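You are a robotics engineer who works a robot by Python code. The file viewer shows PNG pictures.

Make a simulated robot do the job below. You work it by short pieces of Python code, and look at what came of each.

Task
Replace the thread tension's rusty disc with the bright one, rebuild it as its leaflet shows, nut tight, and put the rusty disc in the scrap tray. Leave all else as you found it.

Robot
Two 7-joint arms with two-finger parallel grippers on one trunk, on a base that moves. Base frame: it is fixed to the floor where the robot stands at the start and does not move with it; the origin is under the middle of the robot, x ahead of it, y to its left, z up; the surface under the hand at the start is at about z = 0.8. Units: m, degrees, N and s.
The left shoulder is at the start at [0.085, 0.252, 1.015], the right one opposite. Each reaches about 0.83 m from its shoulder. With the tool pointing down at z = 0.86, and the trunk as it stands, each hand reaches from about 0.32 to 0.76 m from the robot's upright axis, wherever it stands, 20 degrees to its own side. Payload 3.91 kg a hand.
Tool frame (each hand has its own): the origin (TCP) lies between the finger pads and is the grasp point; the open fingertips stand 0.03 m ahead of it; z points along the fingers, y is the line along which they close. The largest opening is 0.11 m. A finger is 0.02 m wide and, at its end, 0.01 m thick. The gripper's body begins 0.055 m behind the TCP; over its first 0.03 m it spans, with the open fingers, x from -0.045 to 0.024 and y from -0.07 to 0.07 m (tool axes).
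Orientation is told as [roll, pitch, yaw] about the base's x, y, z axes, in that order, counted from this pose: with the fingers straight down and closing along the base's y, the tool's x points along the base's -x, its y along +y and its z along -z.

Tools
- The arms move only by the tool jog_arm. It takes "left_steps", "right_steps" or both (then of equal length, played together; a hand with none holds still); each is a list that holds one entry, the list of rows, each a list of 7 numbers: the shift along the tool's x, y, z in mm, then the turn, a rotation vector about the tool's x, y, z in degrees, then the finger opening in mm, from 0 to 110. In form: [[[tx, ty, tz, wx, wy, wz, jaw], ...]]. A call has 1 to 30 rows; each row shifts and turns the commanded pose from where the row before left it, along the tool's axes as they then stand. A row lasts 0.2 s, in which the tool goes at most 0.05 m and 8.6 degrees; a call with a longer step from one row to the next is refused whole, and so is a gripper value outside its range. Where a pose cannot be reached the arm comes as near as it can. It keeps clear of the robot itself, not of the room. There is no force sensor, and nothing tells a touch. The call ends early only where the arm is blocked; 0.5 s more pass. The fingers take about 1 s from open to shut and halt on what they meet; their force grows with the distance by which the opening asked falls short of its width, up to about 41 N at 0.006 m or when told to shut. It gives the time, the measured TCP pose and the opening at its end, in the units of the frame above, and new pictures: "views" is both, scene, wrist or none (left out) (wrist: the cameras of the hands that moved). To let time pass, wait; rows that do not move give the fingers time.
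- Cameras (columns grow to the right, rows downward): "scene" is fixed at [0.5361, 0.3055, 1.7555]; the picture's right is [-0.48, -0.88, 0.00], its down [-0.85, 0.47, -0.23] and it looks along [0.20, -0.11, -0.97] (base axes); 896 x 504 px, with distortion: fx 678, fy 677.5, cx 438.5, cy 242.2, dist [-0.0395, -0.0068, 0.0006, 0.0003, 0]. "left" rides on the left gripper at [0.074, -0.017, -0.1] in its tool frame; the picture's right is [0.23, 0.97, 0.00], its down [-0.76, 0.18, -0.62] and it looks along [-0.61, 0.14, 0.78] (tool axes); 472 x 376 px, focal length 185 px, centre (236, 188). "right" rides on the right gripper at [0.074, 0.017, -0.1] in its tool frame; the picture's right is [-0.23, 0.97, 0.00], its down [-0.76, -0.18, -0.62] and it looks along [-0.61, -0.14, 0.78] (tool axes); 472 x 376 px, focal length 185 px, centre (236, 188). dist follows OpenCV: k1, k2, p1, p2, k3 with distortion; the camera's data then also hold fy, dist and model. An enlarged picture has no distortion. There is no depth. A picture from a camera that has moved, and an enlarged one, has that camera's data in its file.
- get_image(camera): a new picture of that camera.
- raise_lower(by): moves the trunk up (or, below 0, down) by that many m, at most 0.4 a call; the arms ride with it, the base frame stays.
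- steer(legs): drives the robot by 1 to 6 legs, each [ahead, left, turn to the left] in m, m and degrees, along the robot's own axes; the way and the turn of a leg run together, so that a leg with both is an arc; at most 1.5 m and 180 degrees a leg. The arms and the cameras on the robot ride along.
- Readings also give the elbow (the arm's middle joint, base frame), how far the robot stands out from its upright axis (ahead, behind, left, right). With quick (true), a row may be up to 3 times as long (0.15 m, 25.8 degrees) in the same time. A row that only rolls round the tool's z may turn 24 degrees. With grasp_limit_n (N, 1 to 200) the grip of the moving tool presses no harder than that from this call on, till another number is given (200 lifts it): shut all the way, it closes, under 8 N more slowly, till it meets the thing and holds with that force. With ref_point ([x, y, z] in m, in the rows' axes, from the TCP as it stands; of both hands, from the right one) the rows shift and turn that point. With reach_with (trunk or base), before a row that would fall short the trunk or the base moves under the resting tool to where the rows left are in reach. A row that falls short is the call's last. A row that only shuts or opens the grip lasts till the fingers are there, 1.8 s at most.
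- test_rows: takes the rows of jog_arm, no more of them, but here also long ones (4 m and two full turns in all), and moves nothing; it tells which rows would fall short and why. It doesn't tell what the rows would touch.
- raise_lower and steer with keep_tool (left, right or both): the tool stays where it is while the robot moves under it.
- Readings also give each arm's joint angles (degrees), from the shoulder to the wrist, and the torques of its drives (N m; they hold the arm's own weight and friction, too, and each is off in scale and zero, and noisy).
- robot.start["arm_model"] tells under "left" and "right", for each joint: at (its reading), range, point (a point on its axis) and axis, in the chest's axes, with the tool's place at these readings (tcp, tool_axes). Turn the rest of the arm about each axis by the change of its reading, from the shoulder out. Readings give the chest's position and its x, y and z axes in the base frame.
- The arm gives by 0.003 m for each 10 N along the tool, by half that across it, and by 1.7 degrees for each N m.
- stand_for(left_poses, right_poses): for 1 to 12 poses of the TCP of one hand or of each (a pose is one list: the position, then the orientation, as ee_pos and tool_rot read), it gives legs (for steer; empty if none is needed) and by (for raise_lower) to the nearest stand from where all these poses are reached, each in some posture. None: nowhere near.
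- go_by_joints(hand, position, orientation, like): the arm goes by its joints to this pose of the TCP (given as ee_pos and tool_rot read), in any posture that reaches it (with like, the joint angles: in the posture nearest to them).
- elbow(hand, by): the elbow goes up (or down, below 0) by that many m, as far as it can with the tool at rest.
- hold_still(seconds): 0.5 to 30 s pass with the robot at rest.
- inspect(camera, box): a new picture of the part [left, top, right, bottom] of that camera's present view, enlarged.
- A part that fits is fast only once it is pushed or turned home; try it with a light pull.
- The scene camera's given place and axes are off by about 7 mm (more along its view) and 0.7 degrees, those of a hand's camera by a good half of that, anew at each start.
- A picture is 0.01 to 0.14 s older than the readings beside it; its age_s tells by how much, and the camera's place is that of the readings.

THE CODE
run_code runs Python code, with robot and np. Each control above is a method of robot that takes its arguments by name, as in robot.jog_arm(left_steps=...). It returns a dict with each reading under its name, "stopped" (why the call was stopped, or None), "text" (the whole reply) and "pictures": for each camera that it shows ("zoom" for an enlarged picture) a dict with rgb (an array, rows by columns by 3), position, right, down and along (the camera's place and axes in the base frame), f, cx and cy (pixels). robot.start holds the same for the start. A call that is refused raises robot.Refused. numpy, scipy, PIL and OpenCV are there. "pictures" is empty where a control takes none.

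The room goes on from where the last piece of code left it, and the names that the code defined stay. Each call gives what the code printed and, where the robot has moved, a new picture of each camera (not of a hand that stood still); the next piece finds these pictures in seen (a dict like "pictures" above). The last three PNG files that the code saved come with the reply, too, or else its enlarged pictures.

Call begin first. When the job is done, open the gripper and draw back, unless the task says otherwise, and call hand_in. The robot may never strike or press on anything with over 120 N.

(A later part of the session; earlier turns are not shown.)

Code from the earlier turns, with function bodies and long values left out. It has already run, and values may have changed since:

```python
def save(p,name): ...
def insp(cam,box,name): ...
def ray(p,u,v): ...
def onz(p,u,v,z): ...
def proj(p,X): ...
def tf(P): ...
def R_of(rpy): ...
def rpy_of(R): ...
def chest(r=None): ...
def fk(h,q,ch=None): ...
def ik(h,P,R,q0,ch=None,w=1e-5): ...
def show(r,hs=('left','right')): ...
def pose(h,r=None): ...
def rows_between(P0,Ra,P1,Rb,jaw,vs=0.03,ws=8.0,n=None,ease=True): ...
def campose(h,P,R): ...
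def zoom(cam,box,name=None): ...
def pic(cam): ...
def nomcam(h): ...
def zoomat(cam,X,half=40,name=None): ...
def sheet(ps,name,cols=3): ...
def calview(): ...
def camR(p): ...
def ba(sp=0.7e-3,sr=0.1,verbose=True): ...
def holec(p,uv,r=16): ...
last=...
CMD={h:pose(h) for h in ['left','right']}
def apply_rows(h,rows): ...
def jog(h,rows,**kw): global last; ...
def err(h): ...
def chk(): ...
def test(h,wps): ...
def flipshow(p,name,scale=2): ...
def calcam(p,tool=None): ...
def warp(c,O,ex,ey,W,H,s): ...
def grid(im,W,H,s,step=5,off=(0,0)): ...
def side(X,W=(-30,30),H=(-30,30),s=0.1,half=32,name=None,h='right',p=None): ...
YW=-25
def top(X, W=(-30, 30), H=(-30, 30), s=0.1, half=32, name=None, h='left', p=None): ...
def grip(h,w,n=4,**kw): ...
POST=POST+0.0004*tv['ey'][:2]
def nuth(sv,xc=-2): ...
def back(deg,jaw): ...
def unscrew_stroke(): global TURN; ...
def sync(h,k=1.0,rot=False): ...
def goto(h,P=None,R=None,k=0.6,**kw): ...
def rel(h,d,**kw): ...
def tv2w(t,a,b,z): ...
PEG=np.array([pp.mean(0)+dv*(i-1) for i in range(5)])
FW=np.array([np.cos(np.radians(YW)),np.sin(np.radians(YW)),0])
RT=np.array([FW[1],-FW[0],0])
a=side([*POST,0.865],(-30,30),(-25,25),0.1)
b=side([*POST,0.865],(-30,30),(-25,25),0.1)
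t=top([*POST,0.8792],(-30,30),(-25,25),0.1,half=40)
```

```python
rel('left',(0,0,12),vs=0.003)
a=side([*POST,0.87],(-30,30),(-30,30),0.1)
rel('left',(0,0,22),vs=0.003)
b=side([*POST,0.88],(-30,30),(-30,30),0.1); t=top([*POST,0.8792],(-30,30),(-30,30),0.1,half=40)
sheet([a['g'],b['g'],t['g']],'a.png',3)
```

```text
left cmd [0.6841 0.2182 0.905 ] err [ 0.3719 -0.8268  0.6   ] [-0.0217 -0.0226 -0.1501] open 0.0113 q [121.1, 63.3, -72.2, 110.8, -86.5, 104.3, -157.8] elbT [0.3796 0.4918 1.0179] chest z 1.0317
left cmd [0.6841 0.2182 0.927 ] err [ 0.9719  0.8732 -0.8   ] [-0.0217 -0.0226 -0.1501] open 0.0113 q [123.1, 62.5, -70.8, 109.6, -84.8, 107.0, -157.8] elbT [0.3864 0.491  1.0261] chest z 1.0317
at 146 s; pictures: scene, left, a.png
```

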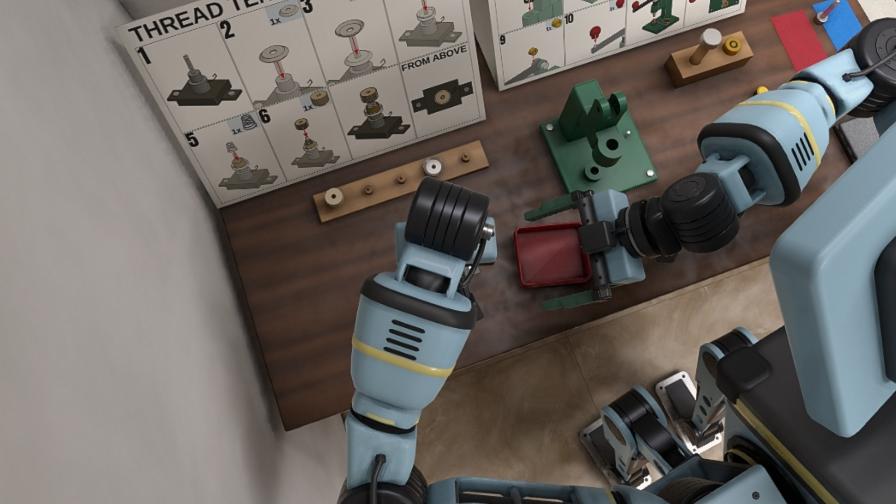

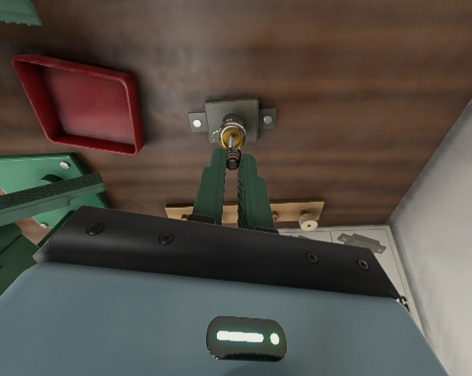

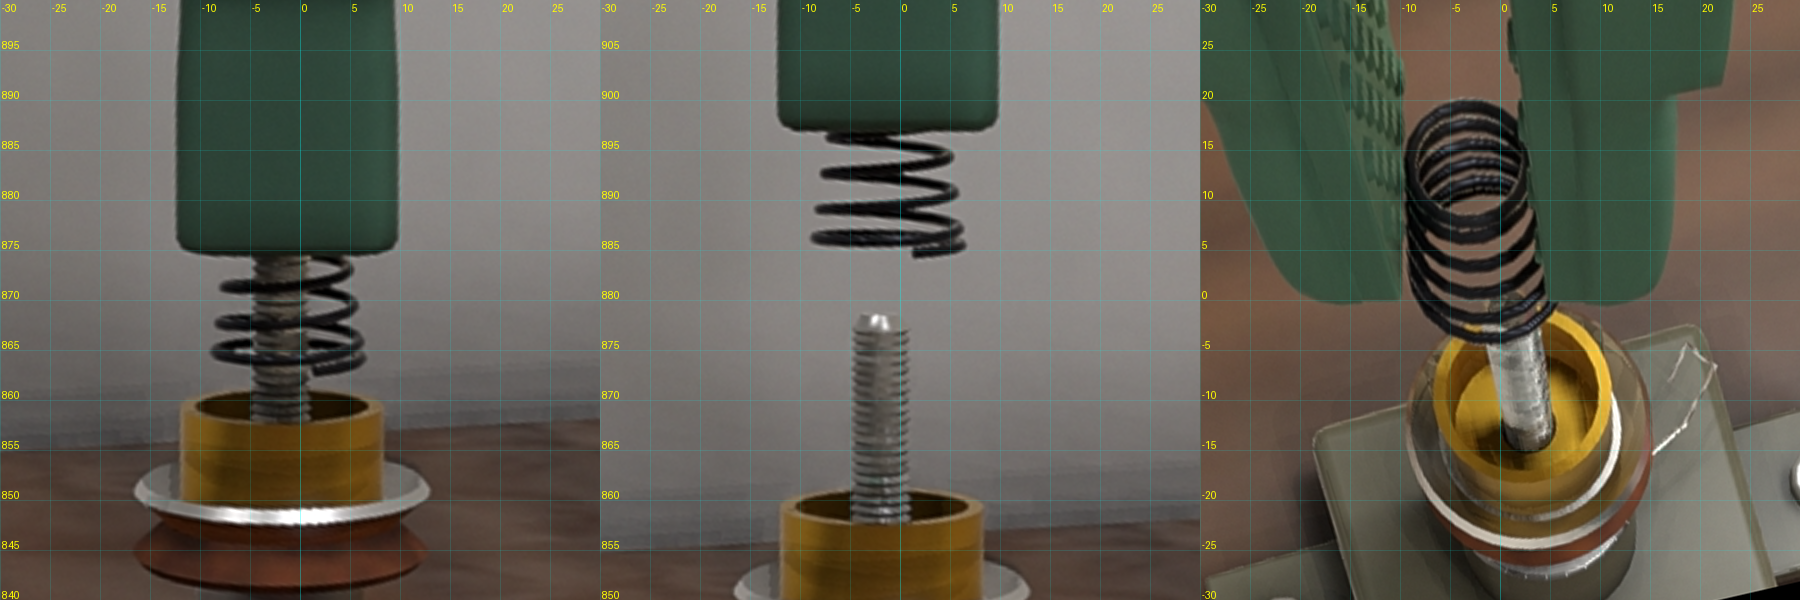

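```python
def fine(h,P,R=None,vs=0.01):
    goto(h,P,R,vs=vs,quiet=True)
    e=err(h)[0]
    if np.abs(e).max()>1.3: goto(h,P,R,vs=vs,quiet=True)
    print(h,'at',CMD[h][0],'err',*err(h),last[h+'_opening'],last[h+'_joint angles'])
goto('left',[*PEG[1],0.92],R_of([0,0,0]))
fine('left',[*PEG[1],0.878])
a=side([*PEG[1],0.835],(-30,30),(-25,25),0.1); t=top([*PEG[1],0.8233],(-30,30),(-25,25),0.1,half=40)
sheet([a['g'],t['g']],'a.png',2)
```

```text
left cmd [0.847  0.2525 0.92  ] err [ 0.4057  0.1359 -0.6   ] [-0.2002  0.1998  0.1003] open 0.0113 q [125.2, 40.6, -74.4, 61.5, -97.1, 104.5, -159.8] elbT [0.4915 0.4206 1.036 ] chest z 1.0348
left at [0.847  0.2525 0.878 ] err [ 1.0057  0.1359 -0.2   ] [-0.2     0.2     0.0003] 0.0113 [122.5, 41.8, -75.0, 63.5, -97.6, 101.3, -159.2]
at 149 s; pictures: scene, left, a.png
```

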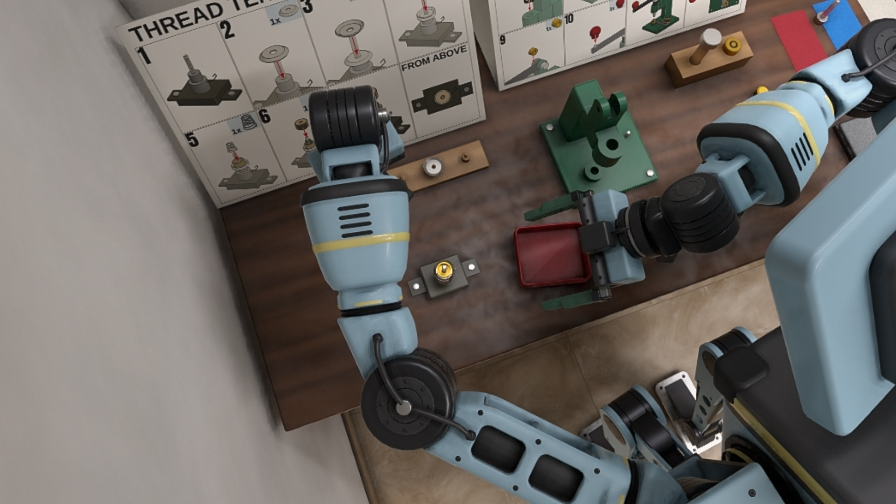

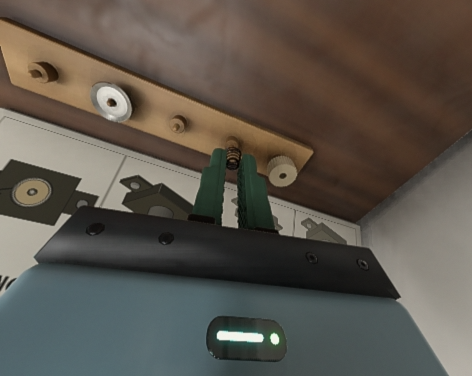

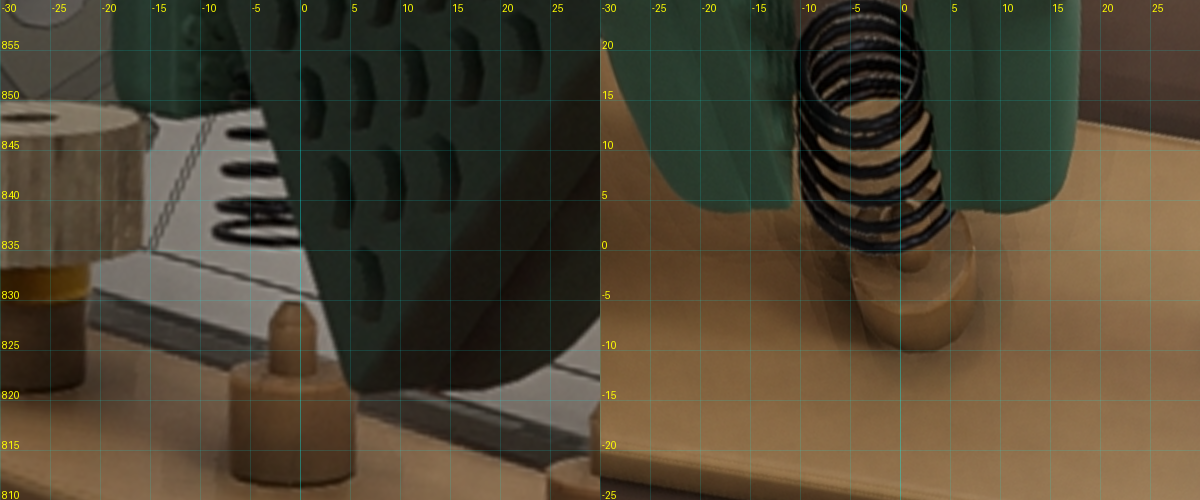

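```python
grip('right',50,2)
rel('left',(-0.7,-1.2,-11),vs=0.003)
a=side([*PEG[1],0.835],(-30,30),(-25,25),0.1); t=top([*PEG[1],0.8233],(-30,30),(-25,25),0.1,half=40)
sheet([a['g'],t['g']],'a.png',2)
```

```text
right opening 0.0498
left cmd [0.8463 0.2513 0.867 ] err [0.3057 0.6359 0.5   ] [-0.1001  0.0999  0.1001] open 0.0113 q [121.5, 42.0, -75.1, 64.5, -97.8, 100.3, -158.5] elbT [0.4861 0.4281 1.0103] chest z 1.0255
at 152 s; pictures: scene, right, left, a.png
```

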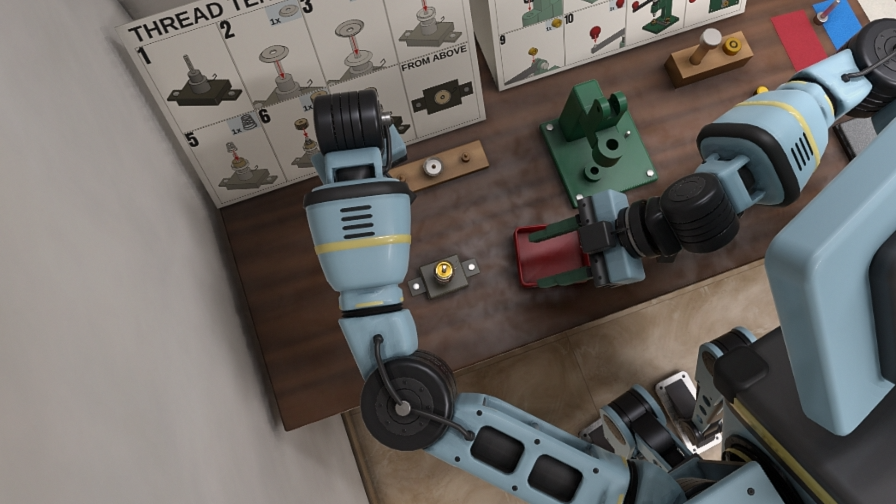

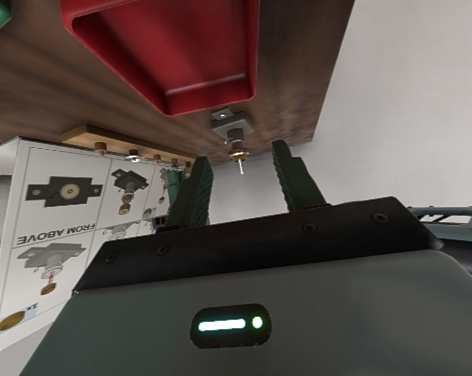

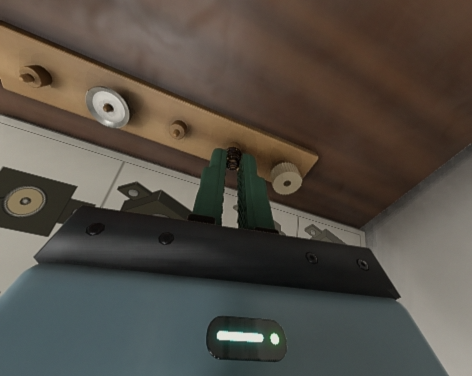

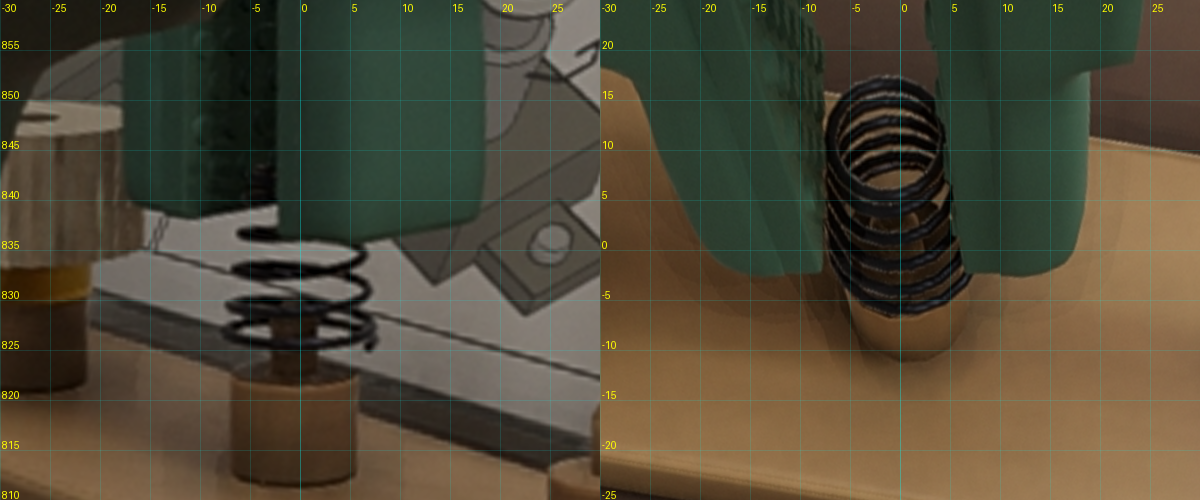

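```python
rel('left',(-0.5,0.2,-3.0),vs=0.002)
a=side([*PEG[1],0.835],(-20,20),(-25,20),0.07)
rel('left',(0,0,-1.5),vs=0.002)
b=side([*PEG[1],0.835],(-20,20),(-25,20),0.07)
sheet([a['g'],b['g']],'a.png',2)
```

```text
left cmd [0.8458 0.2515 0.864 ] err [ 0.3057 -0.7641  1.1   ] [-0.1     0.1     0.0001] open 0.0113 q [121.2, 42.3, -75.1, 64.8, -97.8, 100.0, -158.5] elbT [0.4864 0.4269 1.009 ] chest z 1.0256
left cmd [0.8458 0.2515 0.8625] err [ 0.2057 -0.6641  2.5   ] [-0. -0.  0.] open 0.0113 q [121.1, 42.3, -75.1, 64.7, -97.8, 100.0, -158.5] elbT [0.4864 0.4269 1.009 ] chest z 1.0256
at 153 s; pictures: scene, a.png
```

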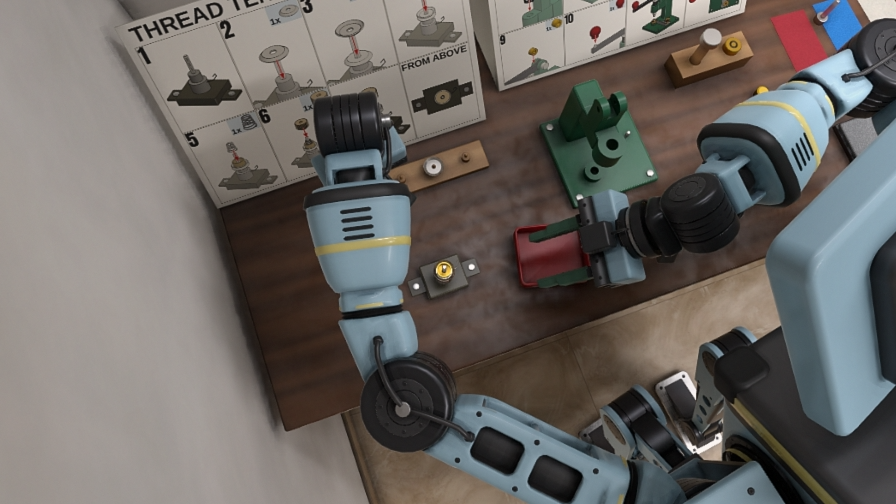

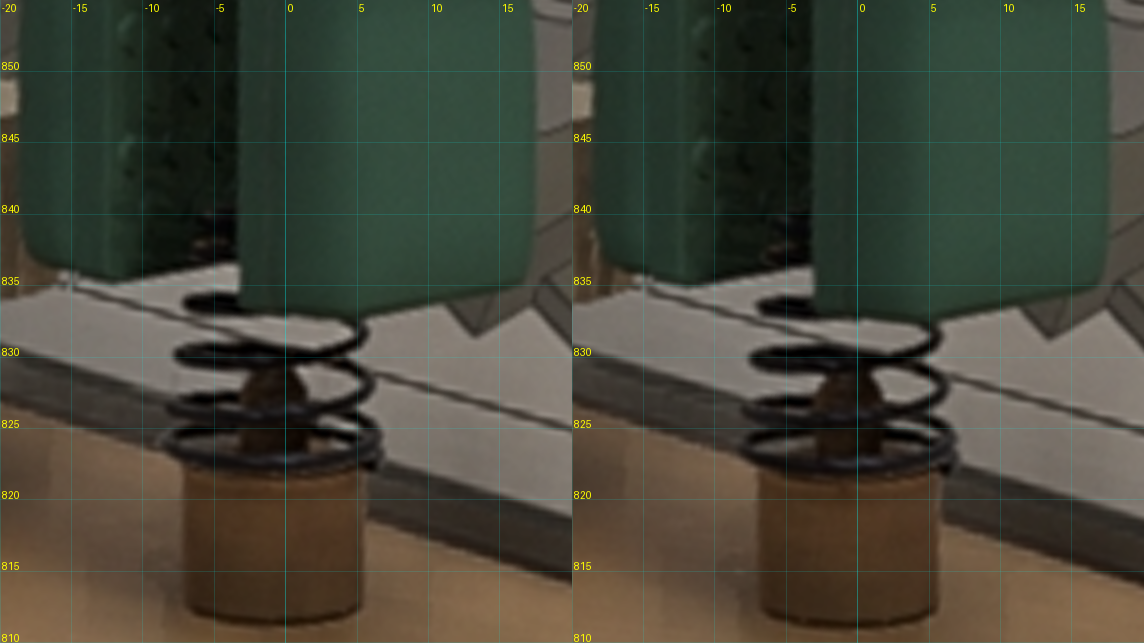

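```python
sync('left')
jog('left',[[0,0,0,0,0,0,w] for w in (15,20,26,26)])
a=side([*PEG[1],0.835],(-25,25),(-25,25),0.1)
rel('left',(0,0,20),vs=0.005,quiet=True); rel('left',(0,0,45),quiet=True)
b=side([*PEG[1],0.835],(-25,25),(-25,25),0.1)
goto('left',[*POST,0.93],R_of([0,0,YW]),jaw=34)
fine('left',[*POST,0.897])
c=side([*POST,0.865],(-25,25),(-25,25),0.1); t=top([*POST,0.8792],(-25,25),(-25,25),0.1,half=40)
sheet([a['g'],b['g'],c['g'],t['g']],'a.png',2)
```

```text
left cmd [0.6848 0.2179 0.93  ] err [-0.6625 -0.731  -0.5   ] [0.0844 0.1813 0.1   ] open 0.0344 q [125.3, 62.6, -72.4, 109.5, -83.5, 107.1, -157.0] elbT [0.385  0.4884 1.0265] chest z 1.0291
left at [0.6848 0.2179 0.897 ] err [-0.7625  0.769  -0.4   ] [0.1265 0.272  0.1   ] 0.0344 [121.4, 63.7, -73.5, 110.8, -86.5, 103.4, -157.5]
at 159 s; pictures: scene, left, a.png
```

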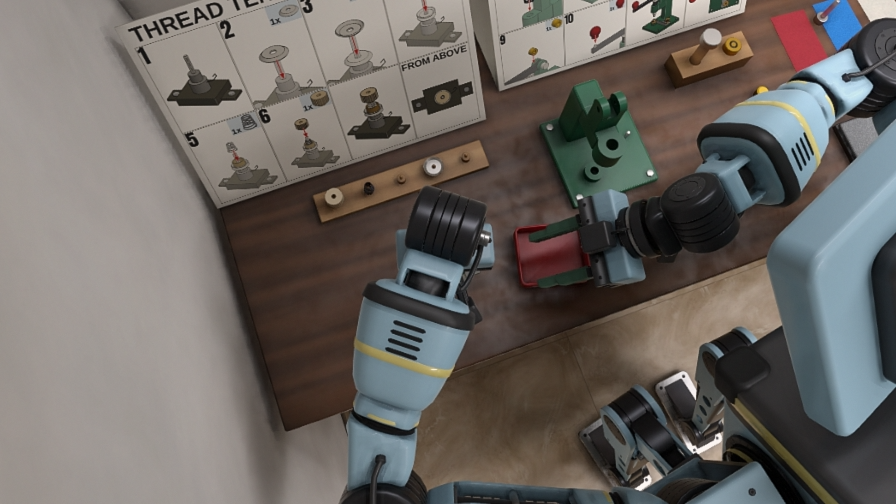

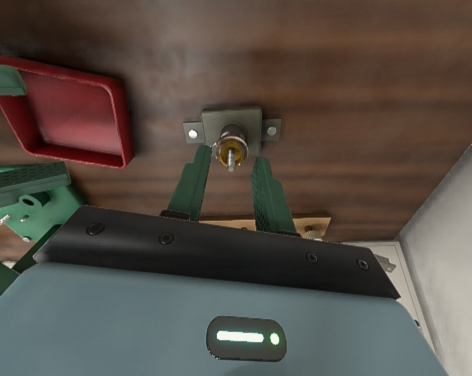

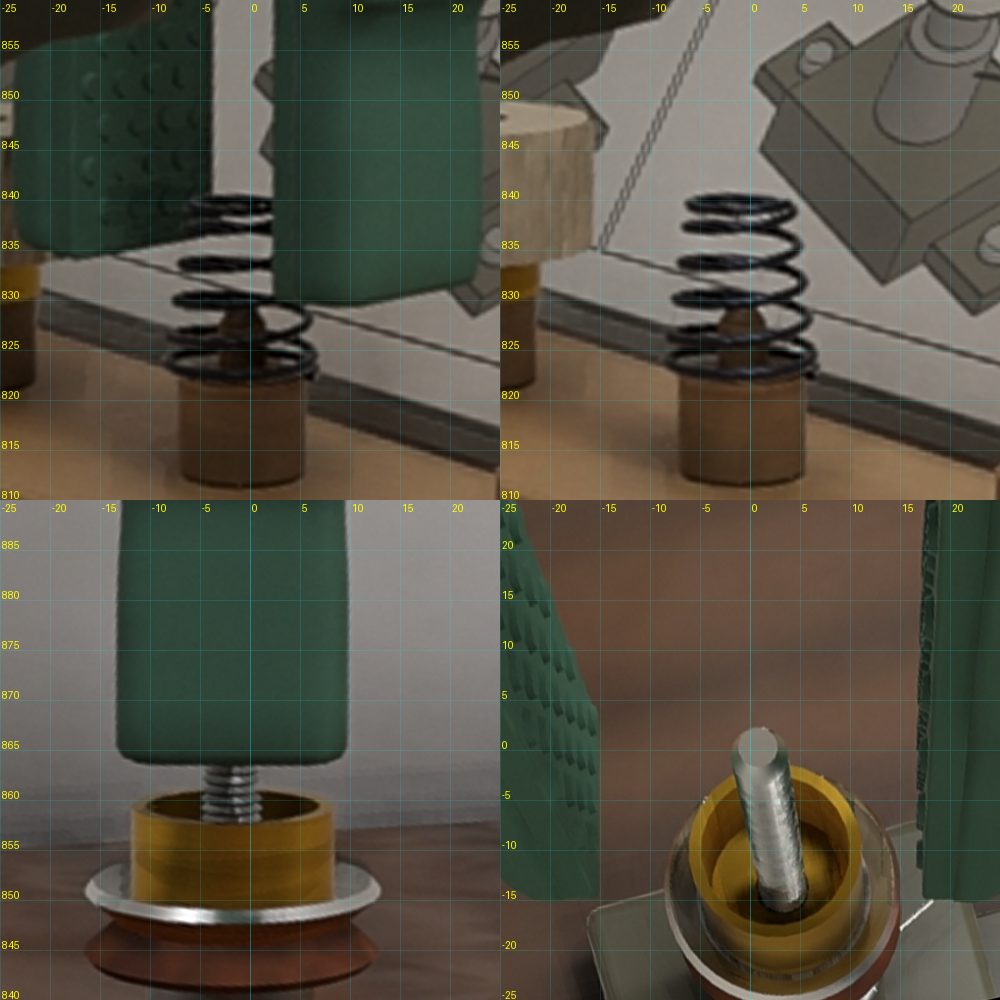

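```python
rel('left',0.7*RT+[0,0,-12.6],vs=0.004)
a=side([*POST,0.86],(-25,25),(-25,25),0.1)
grip('left',0,3,grasp_limit_n=15)
b=side([*POST,0.86],(-25,25),(-25,25),0.1); t=top([*POST,0.8792],(-25,25),(-25,25),0.1,half=40)
sheet([a['g'],b['g'],t['g']],'a.png',3)
```

```text
left cmd [0.6845 0.2173 0.8844] err [ 1.5333  0.2035 -0.3   ] [0.0844 0.1813 0.1   ] open 0.0344 q [120.0, 63.8, -74.0, 111.3, -87.6, 101.9, -157.4] elbT [0.3784 0.4909 1.0089] chest z 1.0291
left opening 0.0194
at 162 s; pictures: scene, left, a.png
```

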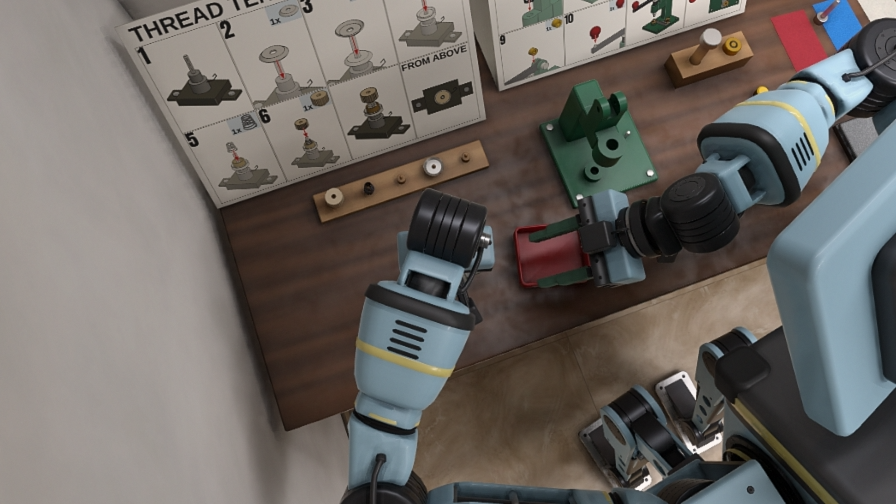

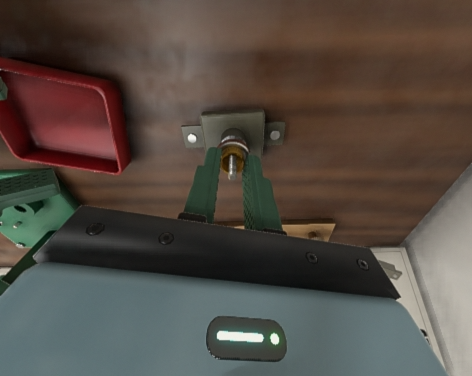

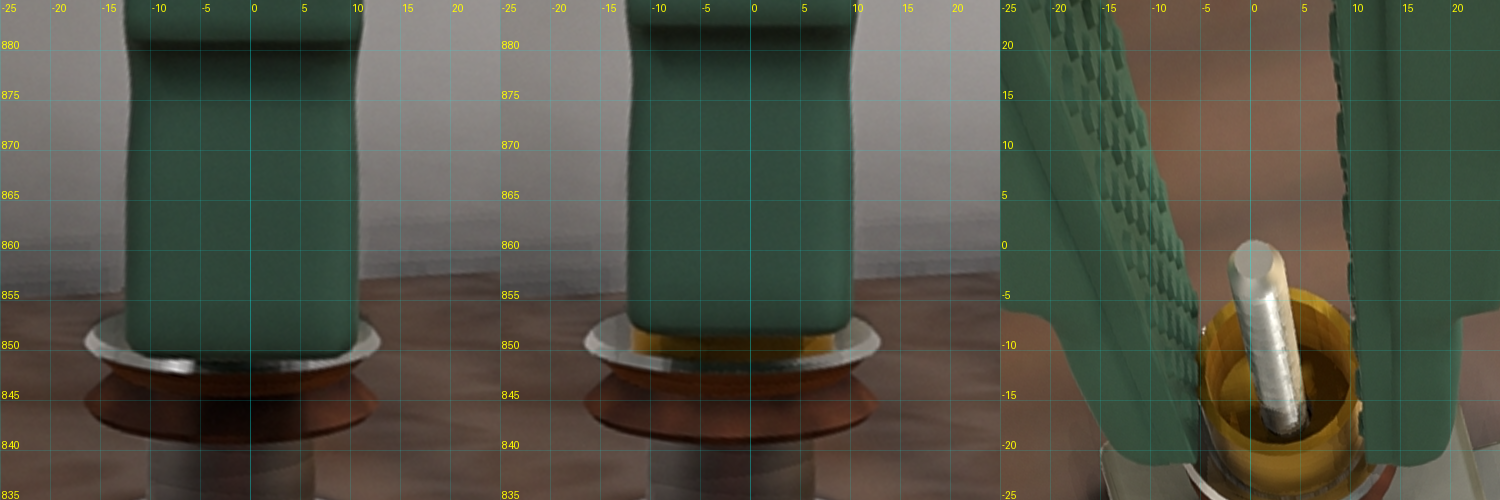

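```python
rel('left',(0,0,15),vs=0.003)
a=side([*POST,0.87],(-25,25),(-30,30),0.1)
rel('left',(0,0,21),vs=0.003)
b=side([*POST,0.875],(-25,25),(-35,25),0.1); t=top([*POST,0.8792],(-25,25),(-30,30),0.1,half=40)
sheet([a['g'],b['g'],t['g']],'a.png',3)
```

```text
left cmd [0.6845 0.2173 0.8994] err [-0.0667  0.3035 -0.5   ] [0.0844 0.1813 0.1   ] open 0.0193 q [122.4, 63.7, -74.8, 110.9, -86.1, 102.8, -157.4] elbT [0.3789 0.4919 1.0225] chest z 1.0295
left cmd [0.6845 0.2173 0.9204] err [ 0.8333  1.0035 -0.    ] [0.0844 0.1813 0.1   ] open 0.0193 q [124.3, 62.9, -73.3, 110.0, -84.4, 105.6, -157.1] elbT [0.3829 0.4875 1.0255] chest z 1.0295
at 165 s; pictures: scene, left, a.png
```

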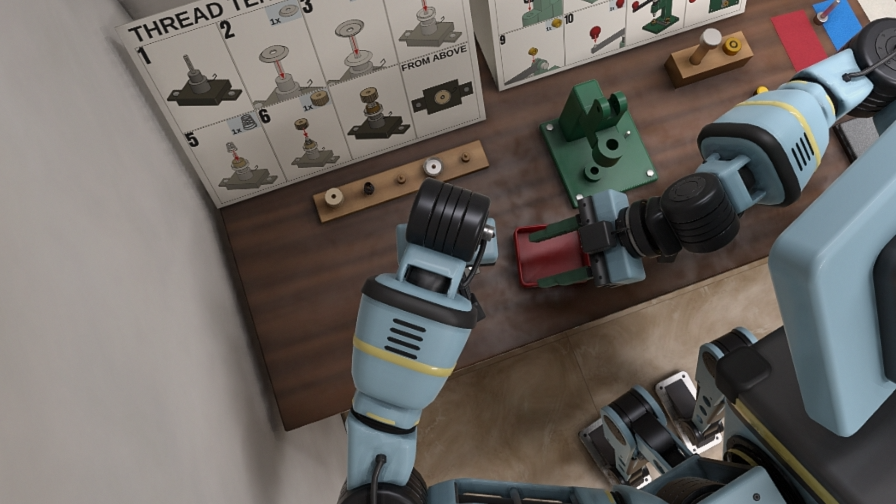

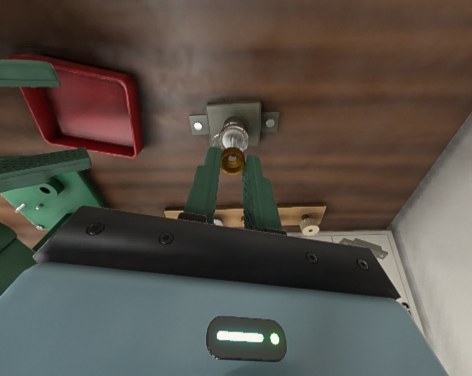

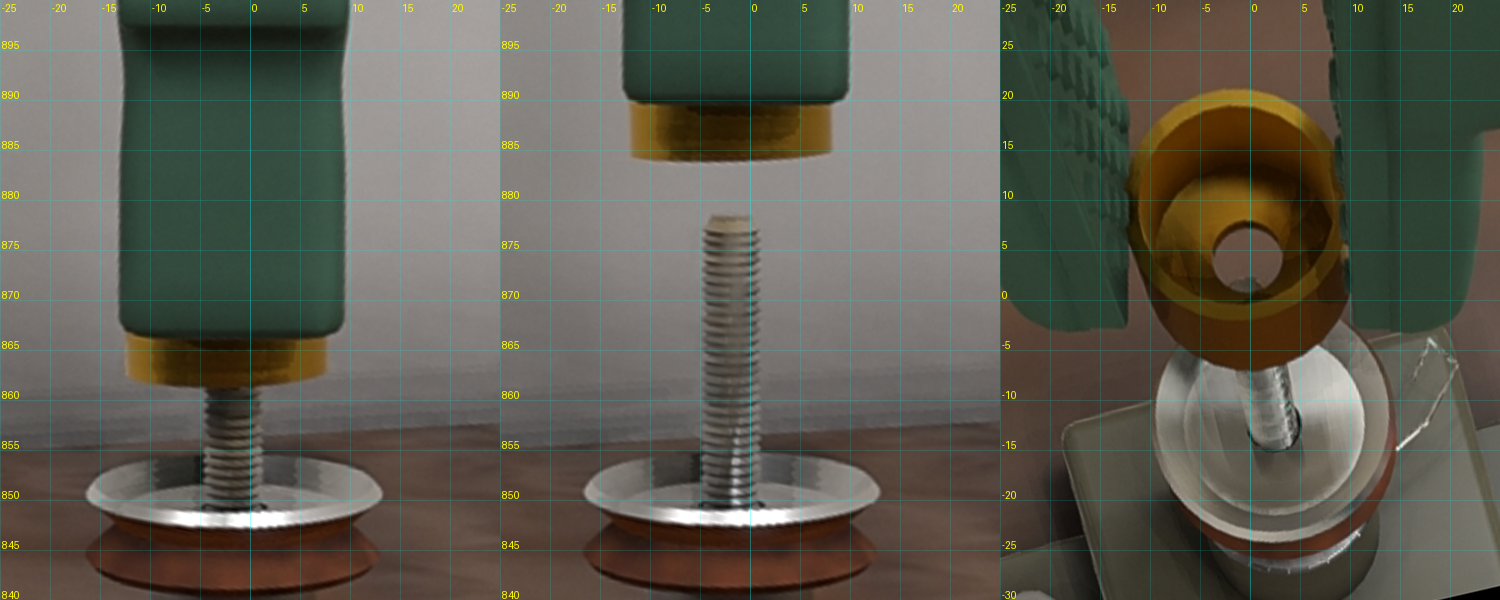

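```python
goto('left',[*PEG[4],0.925],R_of([0,0,-10]))
fine('left',[*PEG[4],0.878])
a=side([*PEG[4],0.835],(-30,30),(-25,25),0.1); t=top([*PEG[4],0.8233],(-30,30),(-25,25),0.1,half=40)
sheet([a['g'],t['g']],'a.png',2); print(a['ex'],t['ex'])
```

```text
left cmd [0.8219 0.107  0.925 ] err [-1.2306 -2.0656  0.9   ] [-0.4113 -0.029  -0.0003] open 0.0193 q [129.1, 32.8, -78.2, 75.5, -90.0, 104.0, -147.0] elbT [0.523  0.3865 1.0396] chest z 1.0241
left at [0.8219 0.107  0.878 ] err [-0.0306  0.3344  0.4   ] [-0.1059  0.0899 -0.1   ] 0.0193 [124.6, 34.0, -79.5, 77.5, -92.4, 99.6, -146.8]
[ 0.4621 -0.8868  0.    ] [-0.1737 -0.9848  0.    ]
at 168 s; pictures: scene, left, a.png
```

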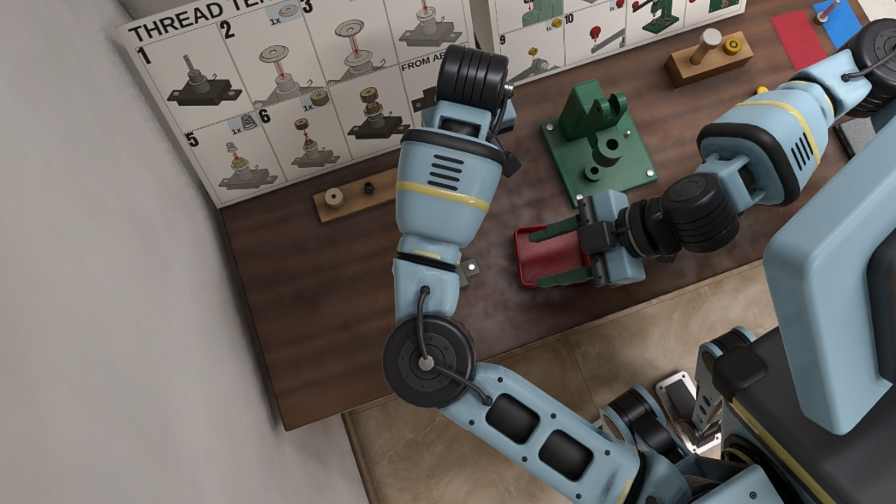

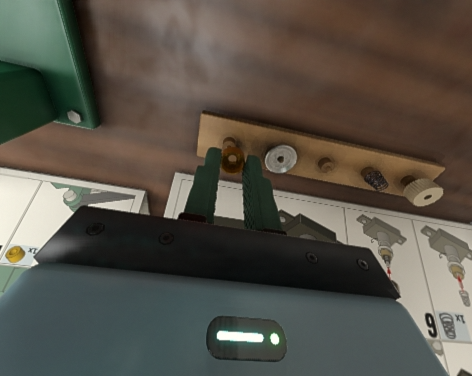

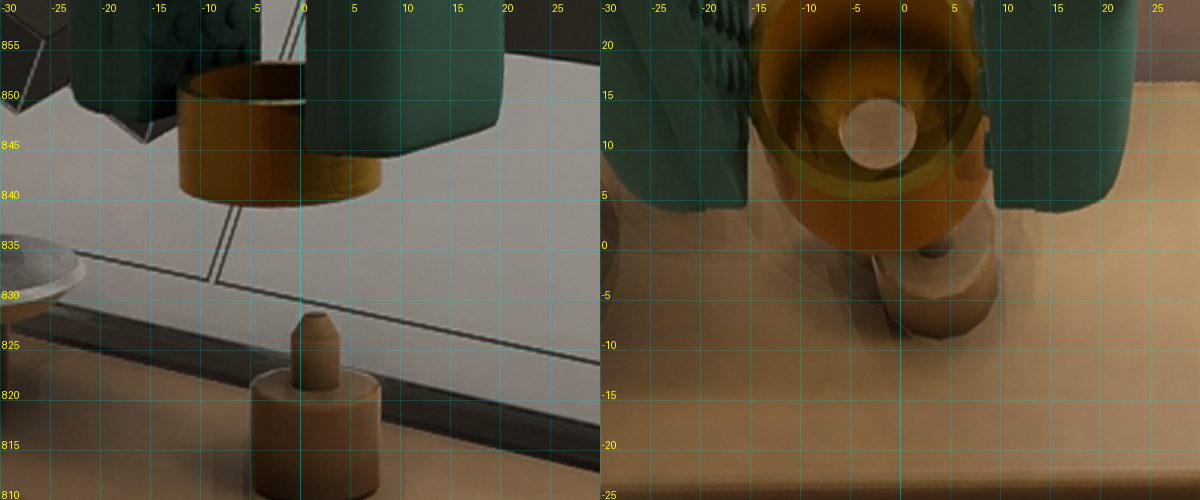

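```python
PEG=np.linspace([0.8556,0.3012],[0.8227,0.1036],5)
rel('left',3.2*t['ex']+1.5*t['ey']+[0,0,-10],vs=0.004)
a=side([*PEG[4],0.835],(-30,30),(-25,25),0.1); t=top([*PEG[4],0.8233],(-30,30),(-25,25),0.1,half=40)
sheet([a['g'],t['g']],'a.png',2)
```

```text
left cmd [0.8229 0.1036 0.868 ] err [-0.2521 -1.1538 -0.3   ] [-0.1059  0.0899 -0.1   ] open 0.0193 q [123.7, 33.6, -79.8, 77.5, -93.0, 98.7, -146.5] elbT [0.5199 0.3892 1.0103] chest z 1.0241
at 170 s; pictures: scene, left, a.png
```

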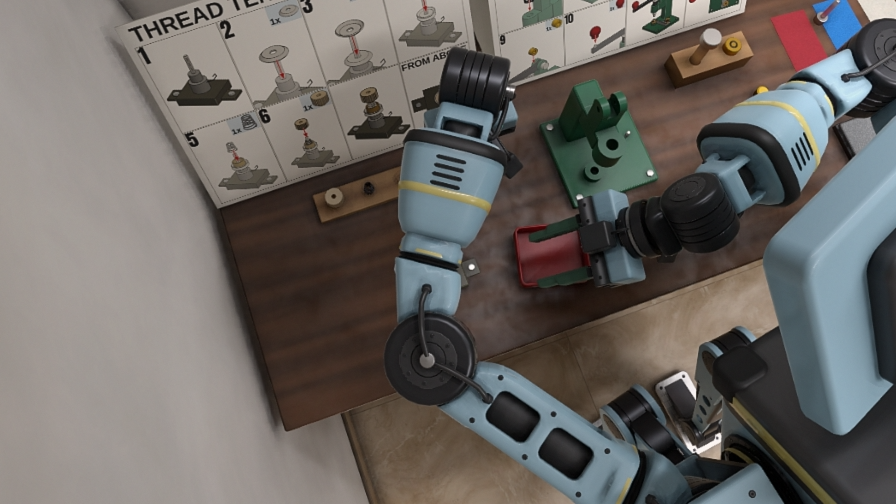

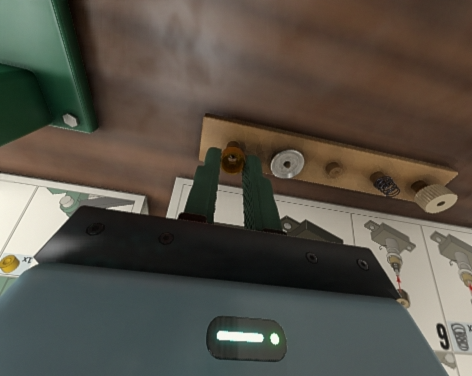

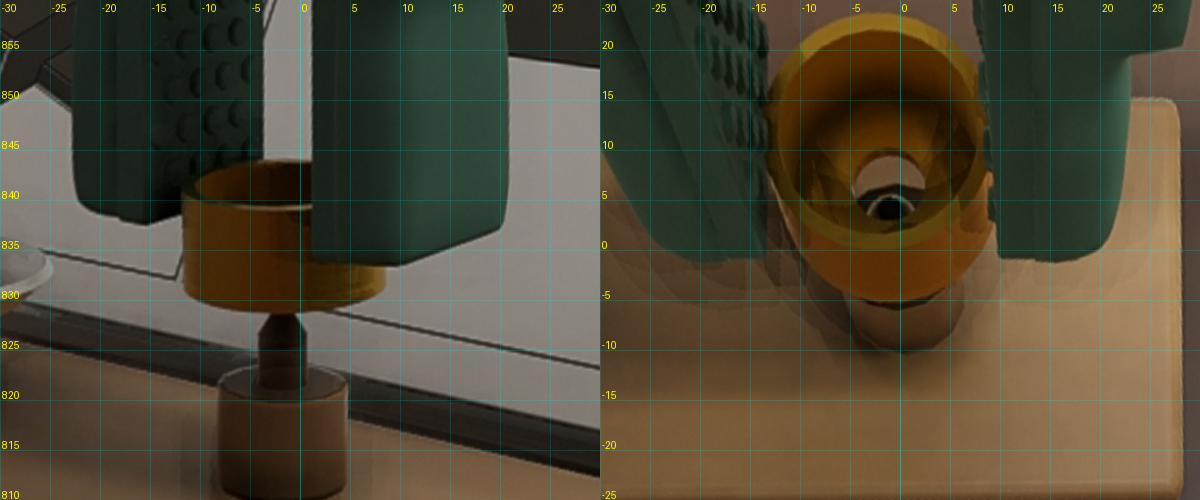

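```python
rel('left',(0,0,-9.2),vs=0.003)
a=side([*PEG[4],0.835],(-25,25),(-25,25),0.1)
jog('left',[[0,0,0,0,0,0,w] for w in (24,32,32)])
rel('left',(0,0,20),vs=0.005,quiet=True); rel('left',(0,0,45),quiet=True)
b=side([*PEG[4],0.835],(-25,25),(-25,25),0.1)
goto('left',[*POST,0.93],R_of([0,0,YW]),jaw=40)
fine('left',[*POST,0.888])
c=side([*POST,0.86],(-25,25),(-25,25),0.1); t=top([*POST,0.8792],(-25,25),(-30,20),0.1,half=40)
sheet([a['g'],b['g'],c['g'],t['g']],'a.png',2)
```

```text
left cmd [0.8229 0.1036 0.8588] err [ 1.2479  0.7462 -1.6   ] [-0.1059  0.0899 -0.1   ] open 0.0193 q [122.8, 33.8, -80.1, 77.6, -93.5, 97.8, -146.7] elbT [0.5213 0.3908 1.0057] chest z 1.0241
left cmd [0.6848 0.2179 0.93  ] err [-1.7625 -0.931  -3.2   ] [ 0.0065 -0.2235  0.2002] open 0.0404 q [127.5, 63.3, -76.0, 109.9, -83.0, 105.0, -157.2] elbT [0.382  0.4882 1.0342] chest z 1.029
left at [0.6848 0.2179 0.888 ] err [1.3375 0.669  0.9   ] [-0.0126 -0.0272 -0.01  ] 0.0404 [123.9, 64.4, -79.0, 111.2, -86.5, 99.7, -157.8]
at 177 s; pictures: scene, left, a.png
```

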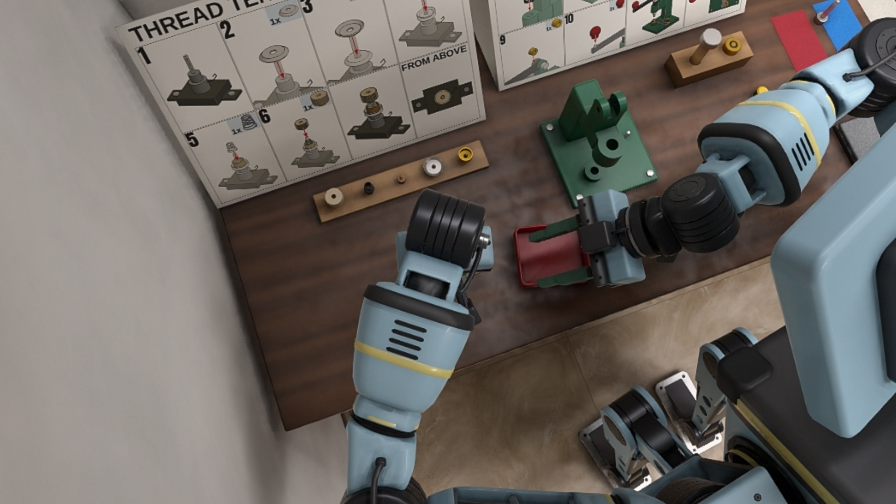

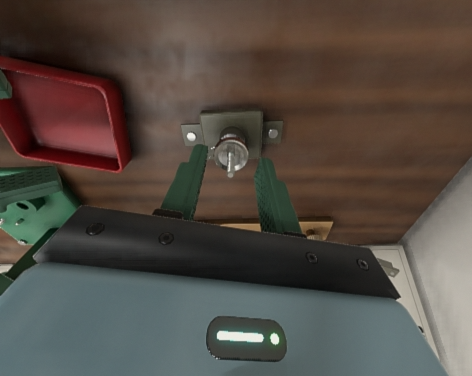

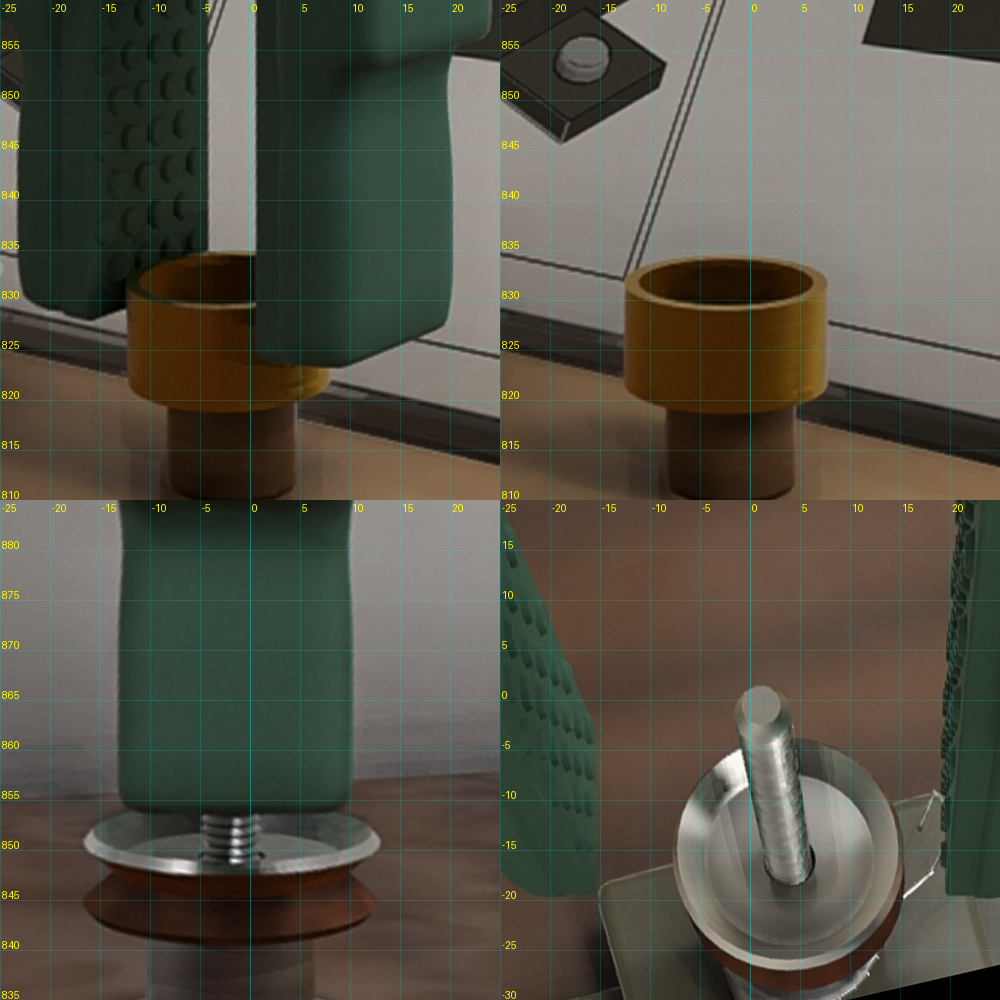

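```python
rel('left',1.0*RT+[0,0,-11.0],vs=0.004)
a=side([*POST,0.855],(-25,25),(-25,25),0.1); t=top([*POST,0.851],(-25,25),(-25,25),0.1,half=40)
sheet([a['g'],t['g']],'a.png',2)
```

```text
left cmd [0.6843 0.217  0.877 ] err [ 0.9601 -0.1246  1.    ] [-0.0126 -0.0272  0.09  ] open 0.0404 q [122.6, 64.6, -79.4, 111.7, -87.5, 98.5, -157.6] elbT [0.3735 0.4928 1.0199] chest z 1.0316
at 178 s; pictures: scene, left, a.png
```

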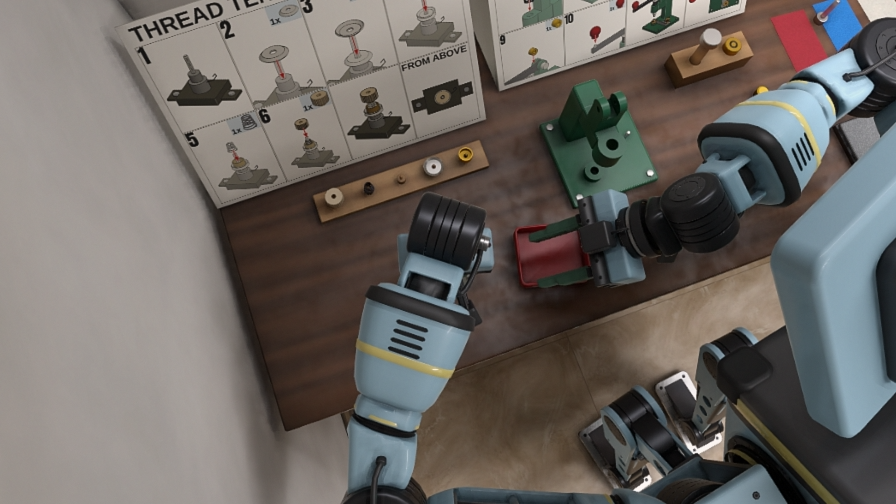

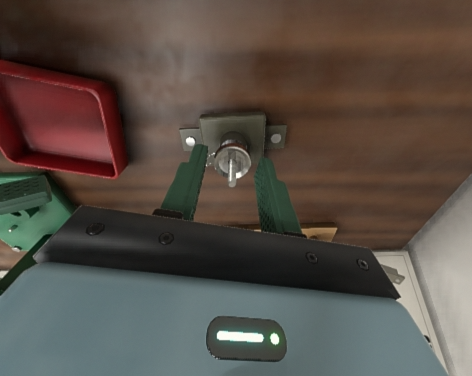

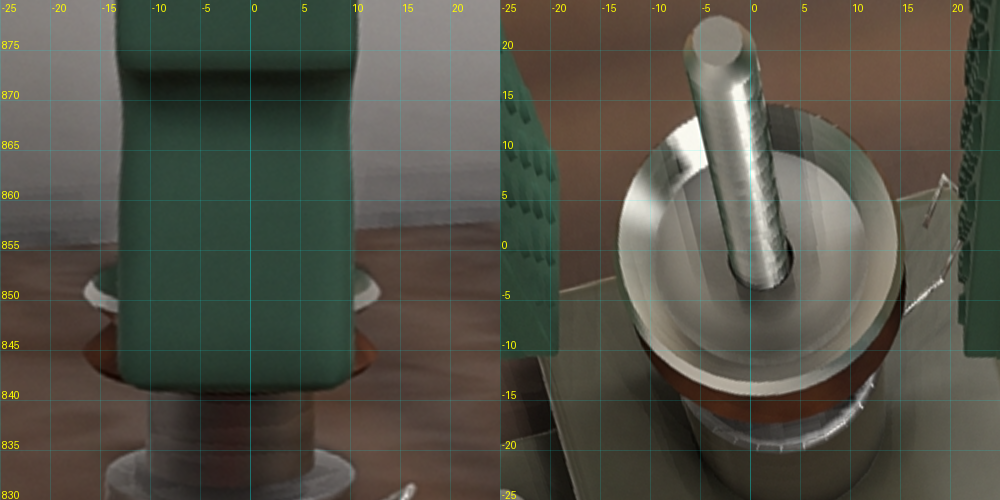

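```python
grip('left',0,3,grasp_limit_n=18)
rel('left',(0,0,12),vs=0.003)
a=side([*POST,0.86],(-25,25),(-25,25),0.1); t=top([*POST,0.863],(-25,25),(-25,25),0.1,half=40)
sheet([a['g'],t['g']],'a.png',2)
```

```text
left opening 0.028
left cmd [0.6843 0.217  0.889 ] err [-0.0399  1.5754  1.3   ] [-0.0126 -0.0272  0.09  ] open 0.028 q [123.6, 64.4, -78.6, 111.3, -86.5, 100.0, -157.7] elbT [0.3733 0.4944 1.0246] chest z 1.0316
at 181 s; pictures: scene, left, a.png
```

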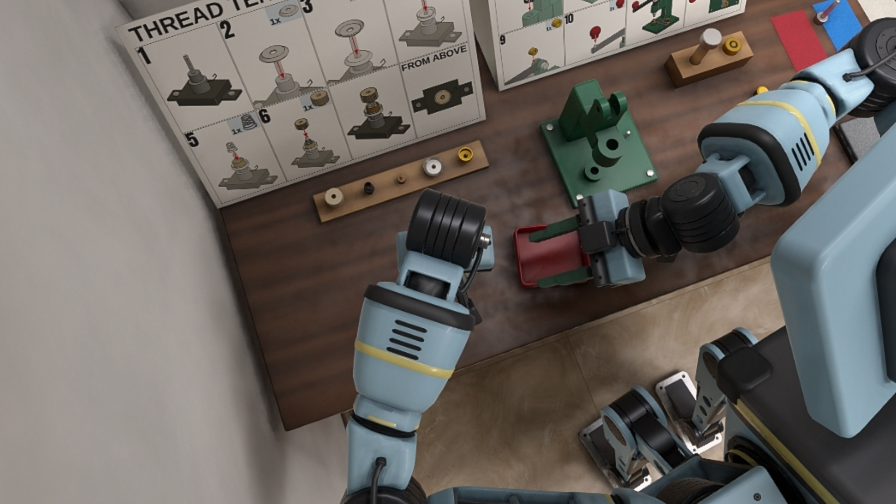

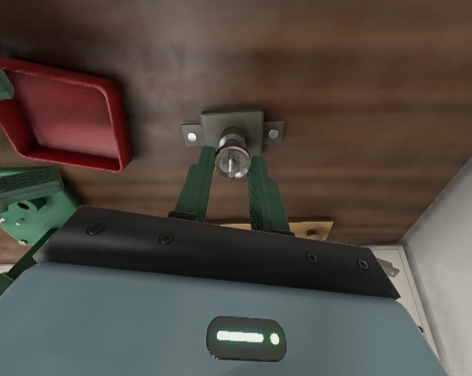

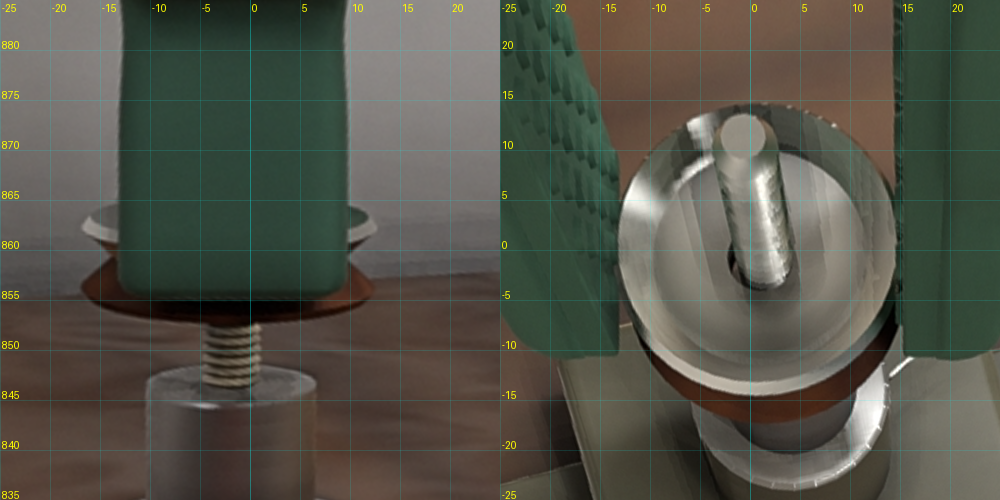

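```python
rel('left',(0,0,-11.5),vs=0.003)
jog('left',[[0,0,0,0,0,0,w] for w in (33,38,38)])
rel('left',(0,0,1.6),vs=0.003)
a=side([*POST,0.855],(-25,25),(-25,25),0.1)
grip('left',0,3)
b=side([*POST,0.855],(-25,25),(-25,25),0.1)
rel('left',(0,0,8),vs=0.003)
c=side([*POST,0.855],(-25,25),(-25,25),0.1)
sheet([a['g'],b['g'],c['g']],'a.png',3)
```

```text
left cmd [0.6843 0.217  0.8775] err [ 0.1601  1.3754 -0.2   ] [ 0.0782 -0.0691  0.0901] open 0.028 q [122.3, 64.6, -78.9, 111.7, -87.6, 98.6, -157.7] elbT [0.3745 0.4918 1.0199] chest z 1.0316
left cmd [0.6843 0.217  0.8791] err [0.6601 2.2754 0.4   ] [ 0.0782 -0.0691  0.0901] open 0.038 q [122.4, 64.6, -78.9, 111.7, -87.4, 98.8, -157.6] elbT [0.3745 0.4918 1.0199] chest z 1.0316
left opening 0.0278
left cmd [0.6843 0.217  0.8871] err [ 1.2601  2.4754 -0.3   ] [-0.0126 -0.0272  0.09  ] open 0.0278 q [123.1, 64.5, -78.3, 111.4, -86.7, 99.8, -157.7] elbT [0.3754 0.4944 1.0191] chest z 1.0316
at 187 s; pictures: scene, a.png
```

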